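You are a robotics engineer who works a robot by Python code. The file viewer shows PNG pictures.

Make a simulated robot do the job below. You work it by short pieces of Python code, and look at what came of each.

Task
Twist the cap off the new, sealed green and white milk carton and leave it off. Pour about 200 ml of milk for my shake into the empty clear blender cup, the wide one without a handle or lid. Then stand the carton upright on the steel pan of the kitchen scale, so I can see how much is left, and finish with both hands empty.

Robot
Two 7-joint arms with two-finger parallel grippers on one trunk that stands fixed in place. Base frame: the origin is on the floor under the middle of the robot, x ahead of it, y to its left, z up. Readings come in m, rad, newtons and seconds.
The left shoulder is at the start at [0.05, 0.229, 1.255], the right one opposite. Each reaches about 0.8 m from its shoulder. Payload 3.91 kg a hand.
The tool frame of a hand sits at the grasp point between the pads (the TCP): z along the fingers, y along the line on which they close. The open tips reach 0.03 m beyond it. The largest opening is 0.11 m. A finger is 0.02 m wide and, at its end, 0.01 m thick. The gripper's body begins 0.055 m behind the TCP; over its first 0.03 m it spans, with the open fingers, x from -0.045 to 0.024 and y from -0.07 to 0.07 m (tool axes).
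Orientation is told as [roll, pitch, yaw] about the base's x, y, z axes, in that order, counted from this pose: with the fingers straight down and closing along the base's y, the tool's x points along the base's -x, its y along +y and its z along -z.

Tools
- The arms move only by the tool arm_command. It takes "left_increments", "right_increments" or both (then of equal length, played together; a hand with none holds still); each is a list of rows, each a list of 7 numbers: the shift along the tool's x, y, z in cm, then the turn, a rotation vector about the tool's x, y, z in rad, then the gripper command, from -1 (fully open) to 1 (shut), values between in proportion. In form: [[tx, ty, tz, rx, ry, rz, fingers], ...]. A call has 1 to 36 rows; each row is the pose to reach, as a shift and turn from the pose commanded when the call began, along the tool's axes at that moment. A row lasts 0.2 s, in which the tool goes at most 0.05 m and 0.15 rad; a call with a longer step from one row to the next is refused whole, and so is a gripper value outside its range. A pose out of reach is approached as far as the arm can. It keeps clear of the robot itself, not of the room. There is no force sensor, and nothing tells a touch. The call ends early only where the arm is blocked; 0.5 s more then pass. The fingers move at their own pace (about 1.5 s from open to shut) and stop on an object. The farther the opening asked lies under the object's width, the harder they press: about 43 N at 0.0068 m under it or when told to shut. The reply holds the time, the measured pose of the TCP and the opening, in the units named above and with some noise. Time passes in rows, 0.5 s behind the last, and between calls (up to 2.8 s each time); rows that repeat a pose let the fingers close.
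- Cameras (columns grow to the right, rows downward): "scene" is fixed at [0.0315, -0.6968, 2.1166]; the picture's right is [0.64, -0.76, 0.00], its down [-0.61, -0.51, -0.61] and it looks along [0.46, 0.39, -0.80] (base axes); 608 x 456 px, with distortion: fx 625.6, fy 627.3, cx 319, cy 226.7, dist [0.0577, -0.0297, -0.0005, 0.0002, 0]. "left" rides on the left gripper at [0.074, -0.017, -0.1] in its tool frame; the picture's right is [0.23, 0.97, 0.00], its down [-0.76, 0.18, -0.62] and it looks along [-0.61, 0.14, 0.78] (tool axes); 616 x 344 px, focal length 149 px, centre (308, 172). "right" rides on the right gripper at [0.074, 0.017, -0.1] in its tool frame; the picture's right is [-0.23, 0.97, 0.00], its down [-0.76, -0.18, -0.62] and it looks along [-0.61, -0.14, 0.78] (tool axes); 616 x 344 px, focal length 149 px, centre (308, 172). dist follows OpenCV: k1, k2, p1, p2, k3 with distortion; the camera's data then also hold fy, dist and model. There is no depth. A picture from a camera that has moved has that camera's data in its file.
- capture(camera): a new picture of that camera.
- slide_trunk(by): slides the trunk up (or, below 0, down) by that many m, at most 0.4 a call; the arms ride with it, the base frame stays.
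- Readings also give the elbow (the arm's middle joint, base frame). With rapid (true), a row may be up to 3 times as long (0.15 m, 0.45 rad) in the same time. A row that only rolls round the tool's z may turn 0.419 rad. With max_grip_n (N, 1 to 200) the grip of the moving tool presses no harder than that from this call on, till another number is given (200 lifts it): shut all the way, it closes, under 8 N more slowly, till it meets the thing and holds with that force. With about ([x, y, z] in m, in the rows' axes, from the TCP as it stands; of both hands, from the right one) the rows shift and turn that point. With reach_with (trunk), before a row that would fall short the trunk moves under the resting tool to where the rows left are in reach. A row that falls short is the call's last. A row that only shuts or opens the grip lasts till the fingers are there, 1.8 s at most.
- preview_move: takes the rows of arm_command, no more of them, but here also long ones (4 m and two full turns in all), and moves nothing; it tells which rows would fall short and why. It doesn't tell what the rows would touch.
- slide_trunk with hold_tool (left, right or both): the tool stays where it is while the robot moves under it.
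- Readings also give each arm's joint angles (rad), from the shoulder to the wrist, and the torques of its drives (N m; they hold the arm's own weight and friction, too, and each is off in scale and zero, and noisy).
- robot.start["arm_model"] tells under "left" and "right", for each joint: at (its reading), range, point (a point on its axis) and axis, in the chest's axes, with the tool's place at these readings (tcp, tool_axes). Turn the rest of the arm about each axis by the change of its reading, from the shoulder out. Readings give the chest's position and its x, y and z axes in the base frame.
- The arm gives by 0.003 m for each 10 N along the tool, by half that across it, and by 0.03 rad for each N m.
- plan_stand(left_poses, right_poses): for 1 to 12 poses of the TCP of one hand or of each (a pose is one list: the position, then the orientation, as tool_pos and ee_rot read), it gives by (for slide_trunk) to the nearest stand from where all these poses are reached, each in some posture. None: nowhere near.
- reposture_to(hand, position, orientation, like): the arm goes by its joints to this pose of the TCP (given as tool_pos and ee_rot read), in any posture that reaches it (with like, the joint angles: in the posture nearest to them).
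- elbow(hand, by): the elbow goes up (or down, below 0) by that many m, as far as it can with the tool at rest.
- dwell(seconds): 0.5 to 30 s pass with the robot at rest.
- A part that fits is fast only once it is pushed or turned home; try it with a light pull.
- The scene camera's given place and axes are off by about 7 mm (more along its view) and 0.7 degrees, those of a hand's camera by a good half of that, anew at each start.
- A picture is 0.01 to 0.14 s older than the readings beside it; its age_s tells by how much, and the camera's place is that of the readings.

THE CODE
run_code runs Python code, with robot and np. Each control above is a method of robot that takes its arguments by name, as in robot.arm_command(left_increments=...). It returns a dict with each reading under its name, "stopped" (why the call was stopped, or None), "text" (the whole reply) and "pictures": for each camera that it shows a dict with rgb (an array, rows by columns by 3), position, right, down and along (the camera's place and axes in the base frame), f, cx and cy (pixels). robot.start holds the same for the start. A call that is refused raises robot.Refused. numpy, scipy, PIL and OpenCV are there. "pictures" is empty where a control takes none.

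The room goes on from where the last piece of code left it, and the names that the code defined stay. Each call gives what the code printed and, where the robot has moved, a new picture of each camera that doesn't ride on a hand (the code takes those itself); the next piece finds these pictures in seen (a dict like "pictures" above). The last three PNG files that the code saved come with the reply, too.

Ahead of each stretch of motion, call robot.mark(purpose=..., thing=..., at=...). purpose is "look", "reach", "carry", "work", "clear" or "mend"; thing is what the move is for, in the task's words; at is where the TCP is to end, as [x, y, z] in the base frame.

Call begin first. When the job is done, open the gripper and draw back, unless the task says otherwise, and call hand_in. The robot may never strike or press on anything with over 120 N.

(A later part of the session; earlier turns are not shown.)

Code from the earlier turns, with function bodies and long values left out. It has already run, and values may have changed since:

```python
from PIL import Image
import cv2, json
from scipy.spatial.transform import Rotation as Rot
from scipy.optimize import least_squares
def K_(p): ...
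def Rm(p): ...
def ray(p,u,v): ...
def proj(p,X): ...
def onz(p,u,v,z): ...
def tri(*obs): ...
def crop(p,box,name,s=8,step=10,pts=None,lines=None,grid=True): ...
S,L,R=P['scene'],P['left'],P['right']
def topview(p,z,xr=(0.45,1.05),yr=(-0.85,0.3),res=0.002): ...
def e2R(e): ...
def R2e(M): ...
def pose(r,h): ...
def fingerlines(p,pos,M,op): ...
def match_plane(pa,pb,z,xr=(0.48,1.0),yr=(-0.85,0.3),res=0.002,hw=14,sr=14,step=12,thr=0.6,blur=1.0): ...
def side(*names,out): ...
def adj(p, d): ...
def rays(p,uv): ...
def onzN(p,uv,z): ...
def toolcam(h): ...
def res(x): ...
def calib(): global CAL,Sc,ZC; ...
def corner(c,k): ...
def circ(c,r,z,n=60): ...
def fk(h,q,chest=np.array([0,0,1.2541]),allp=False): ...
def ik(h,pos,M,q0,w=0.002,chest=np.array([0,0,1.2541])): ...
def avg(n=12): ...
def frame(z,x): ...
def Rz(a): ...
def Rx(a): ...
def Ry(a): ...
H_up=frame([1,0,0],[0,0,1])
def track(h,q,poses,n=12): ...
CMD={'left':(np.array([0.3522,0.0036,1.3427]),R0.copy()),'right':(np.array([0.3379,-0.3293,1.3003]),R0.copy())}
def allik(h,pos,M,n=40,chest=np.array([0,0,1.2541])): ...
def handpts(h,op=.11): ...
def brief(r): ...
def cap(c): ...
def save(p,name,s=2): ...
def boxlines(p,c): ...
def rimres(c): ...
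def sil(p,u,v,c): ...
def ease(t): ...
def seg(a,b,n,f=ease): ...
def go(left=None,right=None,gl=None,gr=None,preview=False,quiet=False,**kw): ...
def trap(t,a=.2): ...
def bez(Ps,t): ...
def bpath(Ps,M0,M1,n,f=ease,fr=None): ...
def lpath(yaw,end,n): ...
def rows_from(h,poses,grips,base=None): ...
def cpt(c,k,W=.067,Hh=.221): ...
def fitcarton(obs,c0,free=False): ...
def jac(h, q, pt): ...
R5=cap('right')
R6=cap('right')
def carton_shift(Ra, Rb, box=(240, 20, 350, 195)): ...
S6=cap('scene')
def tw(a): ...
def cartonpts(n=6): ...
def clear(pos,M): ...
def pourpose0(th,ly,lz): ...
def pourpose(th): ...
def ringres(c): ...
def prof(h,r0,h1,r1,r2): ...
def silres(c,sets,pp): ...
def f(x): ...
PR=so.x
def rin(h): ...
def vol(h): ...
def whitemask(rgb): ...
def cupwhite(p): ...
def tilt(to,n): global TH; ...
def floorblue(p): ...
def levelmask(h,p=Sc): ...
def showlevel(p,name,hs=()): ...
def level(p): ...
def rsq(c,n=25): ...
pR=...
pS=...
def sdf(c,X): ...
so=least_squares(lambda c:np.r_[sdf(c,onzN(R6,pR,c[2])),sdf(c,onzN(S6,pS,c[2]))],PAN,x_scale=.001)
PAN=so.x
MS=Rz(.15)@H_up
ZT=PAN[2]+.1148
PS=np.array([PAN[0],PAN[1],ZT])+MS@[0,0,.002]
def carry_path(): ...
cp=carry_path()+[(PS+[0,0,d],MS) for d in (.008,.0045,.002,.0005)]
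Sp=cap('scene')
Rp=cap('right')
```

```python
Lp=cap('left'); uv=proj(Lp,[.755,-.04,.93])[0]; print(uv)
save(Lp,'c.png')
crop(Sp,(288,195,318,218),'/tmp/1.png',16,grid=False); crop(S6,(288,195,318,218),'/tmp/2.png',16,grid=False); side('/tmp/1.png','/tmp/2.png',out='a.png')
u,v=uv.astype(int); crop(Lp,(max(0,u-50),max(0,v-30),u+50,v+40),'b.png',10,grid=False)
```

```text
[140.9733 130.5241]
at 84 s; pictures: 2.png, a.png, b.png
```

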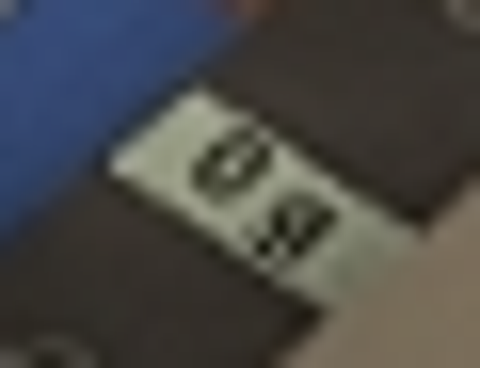

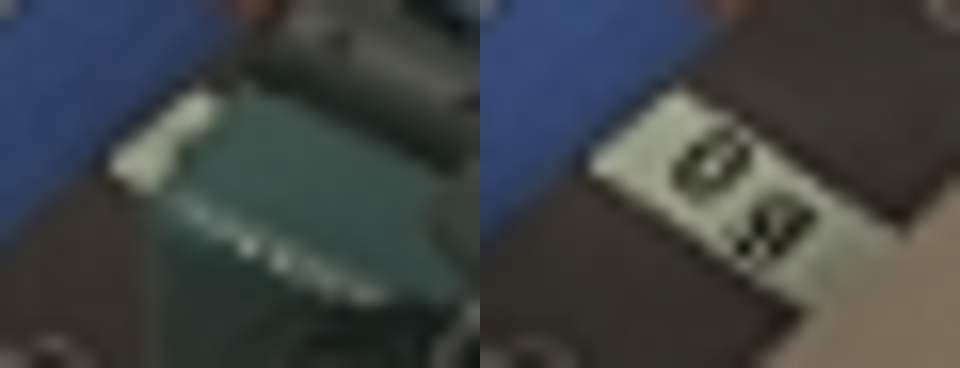

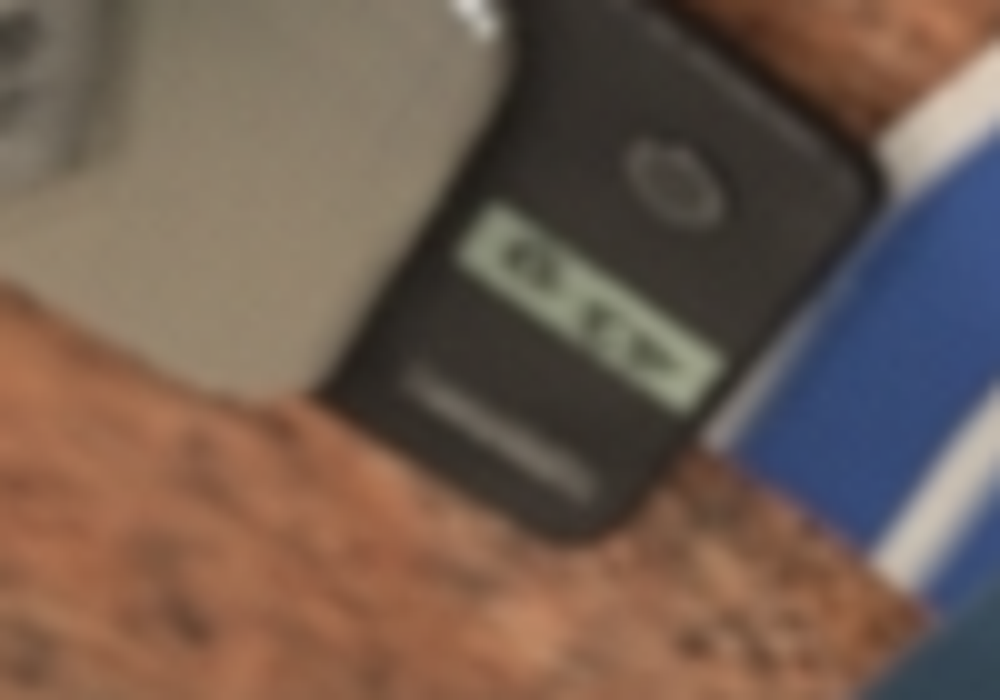

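```python
c0=(CMD['right'][0]+[0,0,-.0007],MS)
END=np.array([.52,-.22,1.10])
robot.mark(purpose='clear',thing='milk carton',at=END.tolist())
bp=bpath([c0[0],c0[0]-.13*MS[:,2],c0[0]-.18*MS[:,2]+[0,0,.01],END],MS,MS,11)
pv=go(right=[c0]+bp,gr=-1,preview=True)
r=go(right=[c0],gr=-1)
if r['right_opening']>.1 and 'every row' in pv['text']:
    r=go(right=bp)
Sp=cap('scene'); Rp=cap('right'); Lp=cap('left'); print(level(Sp))
crop(Sp,(270,130,400,280),'a.png',7,grid=False); save(Rp,'b.png'); save(Sp,'c.png')
```

```text
every row is in reach
right err pos [-0.0011 -0.0001  0.0013] rot [0.0003 0.0007 0.0024]
stopped: None clock 84.6
left [0.4074, 0.1294, 1.162] [-0.002, -0.001, 0.706] op 0.1095 q [1.997, 0.663, -1.768, 1.916, 1.906, -1.527, 1.918] tau [12.54, -0.7, 8.38, -2.02, 0.07, -0.12, -0.04] elb [0.2854, 0.4039, 1.3592]
right [0.753, -0.1399, 1.0546] [-0.516, 1.57, 2.778] op 0.1098 q [0.955, 0.309, -1.026, 0.984, -0.843, -0.393, -1.368] tau [22.33, 0.22, 5.71, 5.26, -0.54, -0.17, 0.0] elb [0.3042, -0.3078, 1.092]
chest [-0.0006, -0.0001, 1.2556]
right err pos [ 0.0008 -0.0005  0.0014] rot [0.0009 0.0027 0.0024]
stopped: None clock 87.3
left [0.4074, 0.1294, 1.162] [-0.002, -0.001, 0.706] op 0.1095 q [2.019, 0.66, -1.789, 1.913, 1.922, -1.517, 1.911] tau [12.36, -1.03, 8.25, -2.14, 0.05, -0.11, -0.04] elb [0.2832, 0.4045, 1.3609]
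right [0.5208, -0.2205, 1.1014] [-0.462, 1.568, 2.832] op 0.1098 q [0.621, 1.058, -1.038, 2.168, -0.56, -0.848, -1.524] tau [10.98, 3.13, 7.22, 4.05, -1.2, 0.02, 0.06] elb [0.157, -0.4922, 1.124]
chest [-0.0011, -0.0008, 1.2543]
(0.05329034489189037, 203.05787768821597, 161.0)
at 87 s; pictures: scene, a.png, b.png, c.png
```

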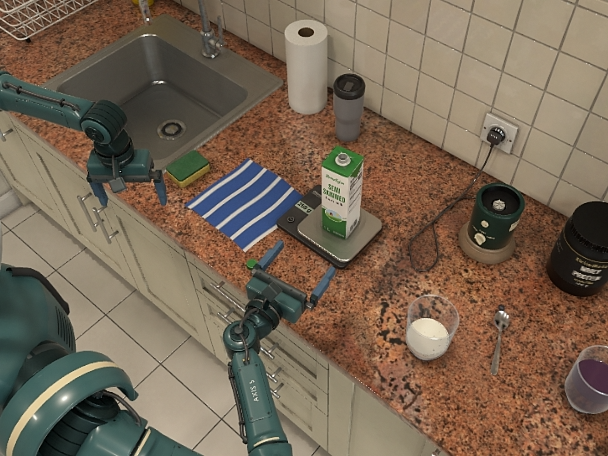

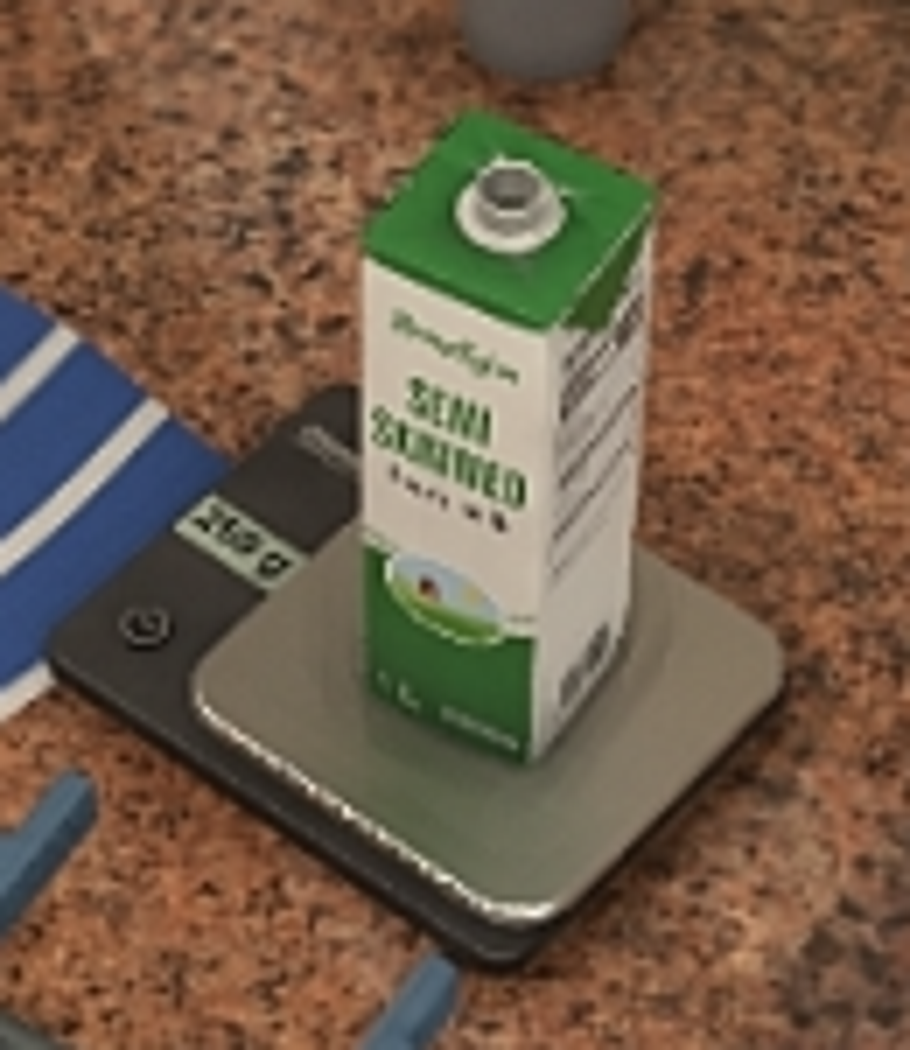

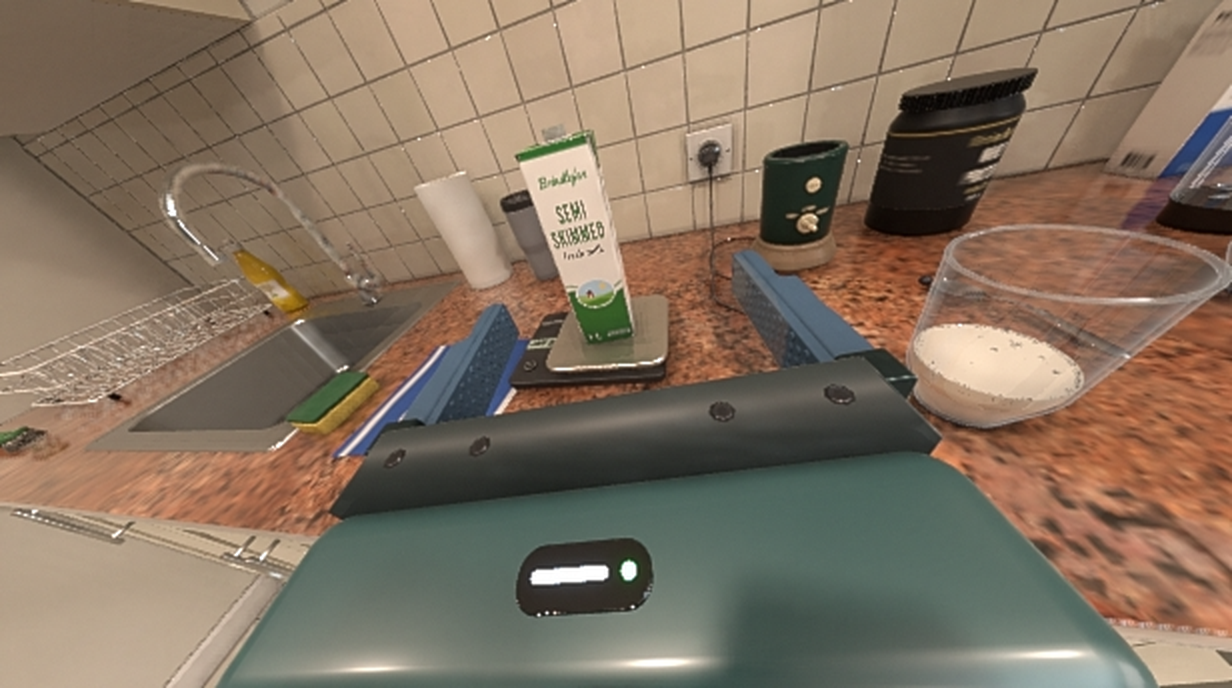

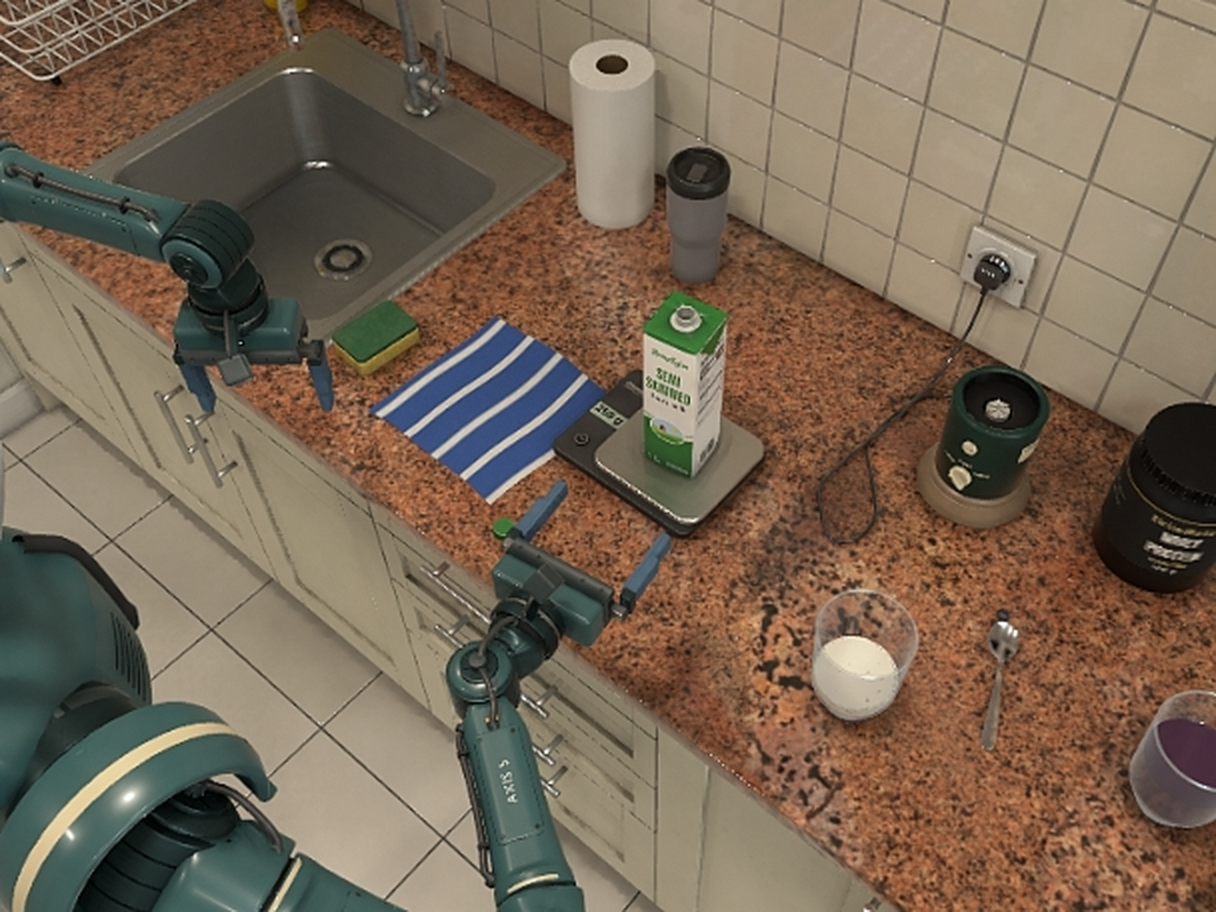

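```python
crop(Sp,(288,195,318,218),'/tmp/1.png',18,grid=False)
im=Image.fromarray(Lp['rgb']).crop((120,105,180,165)).resize((600,600),Image.BICUBIC).rotate(212,Image.BICUBIC); im.save('/tmp/2.png')
side('/tmp/1.png','/tmp/2.png',out='a.png')
d=np.abs(cv2.GaussianBlur(Sp['rgb'],(0,0),1).astype(int)-cv2.GaussianBlur(S['rgb'],(0,0),1)).max(2)
Image.fromarray(np.clip(d*4,0,255).astype('u1')).resize((1216,912)).save('b.png')
crop(Rp,(445,105,616,225),'c.png',7,grid=False,lines=[proj(Rp,circ(PR[:2],rin(.0527),ZC+.0527,200))])
```

```text
at 87 s; pictures: a.png, b.png, c.png
```

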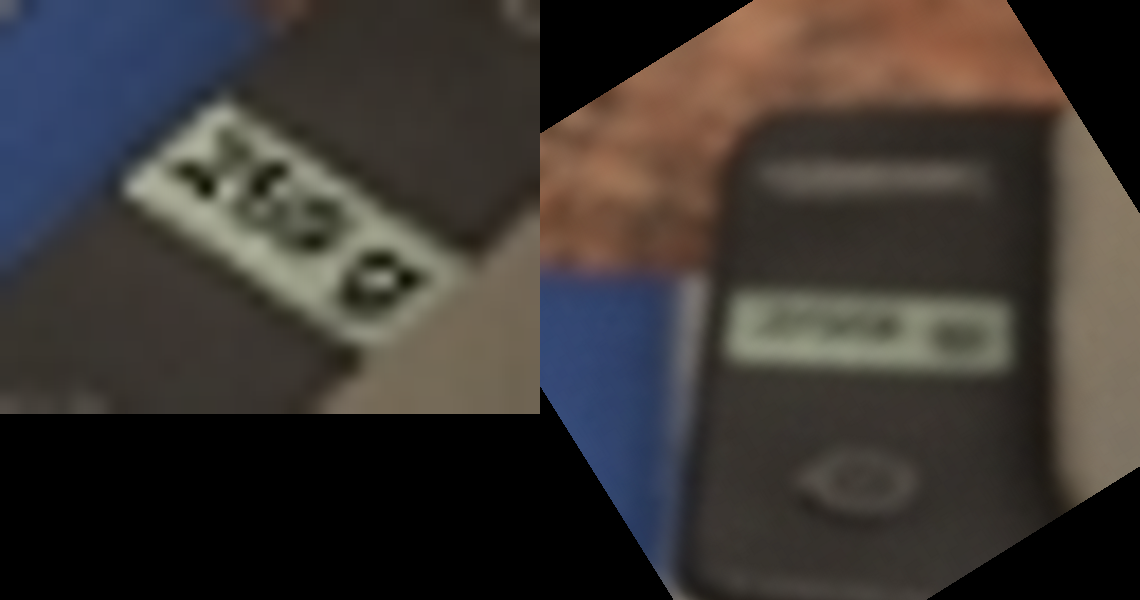

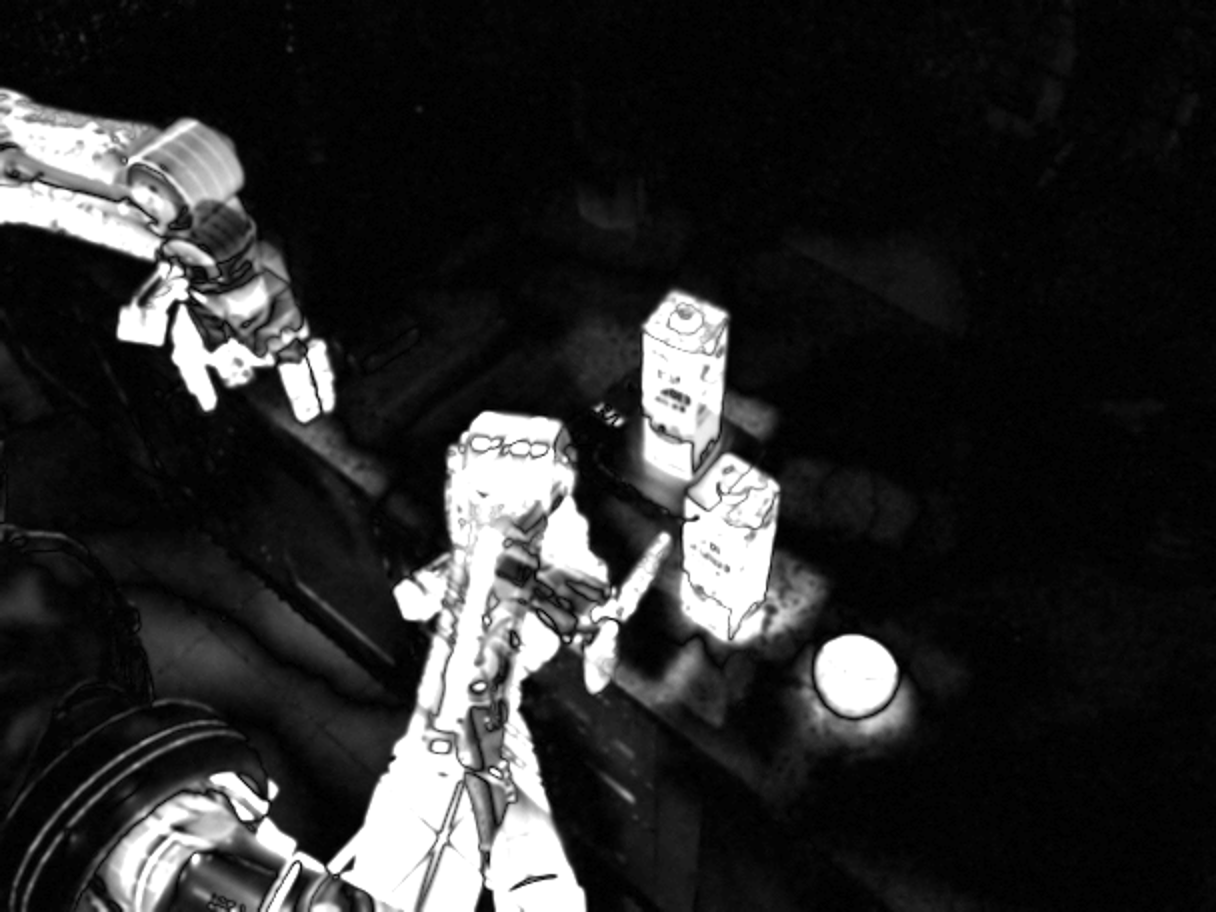

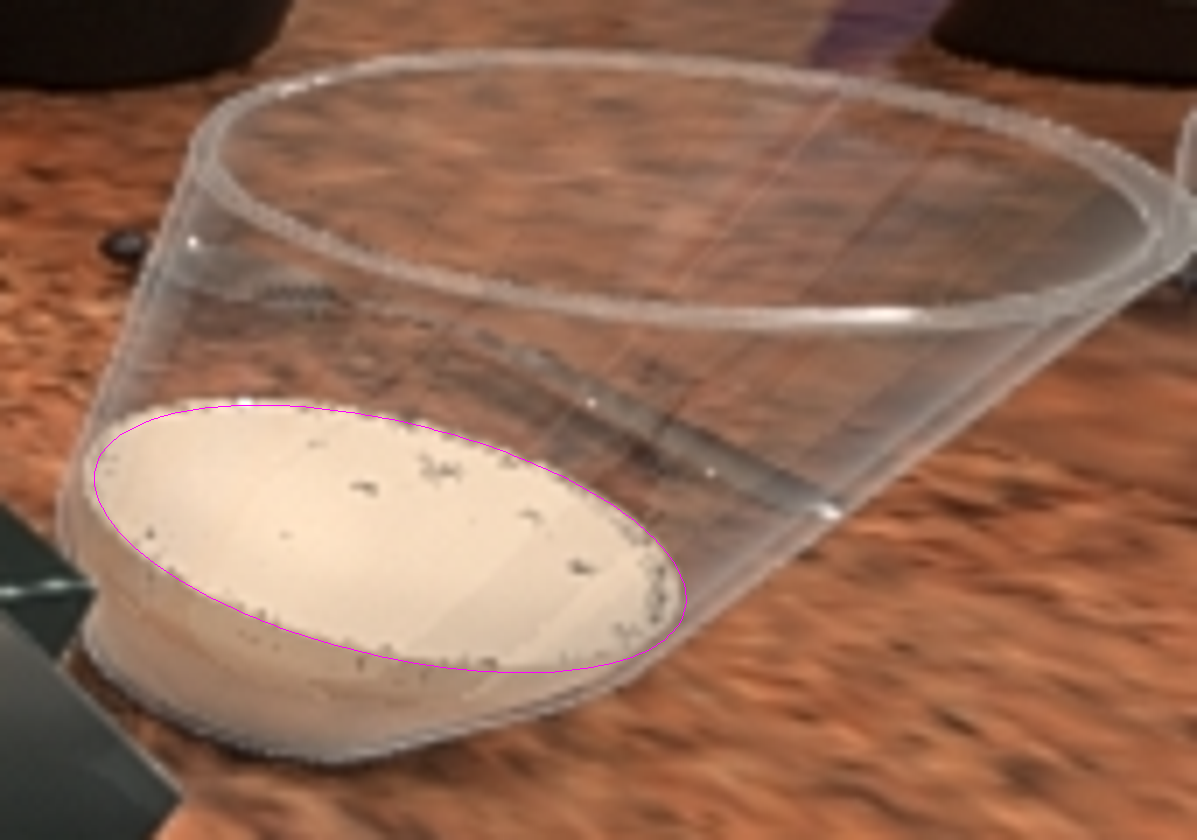

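Request:
hand_in()

```text
Handed in.
```

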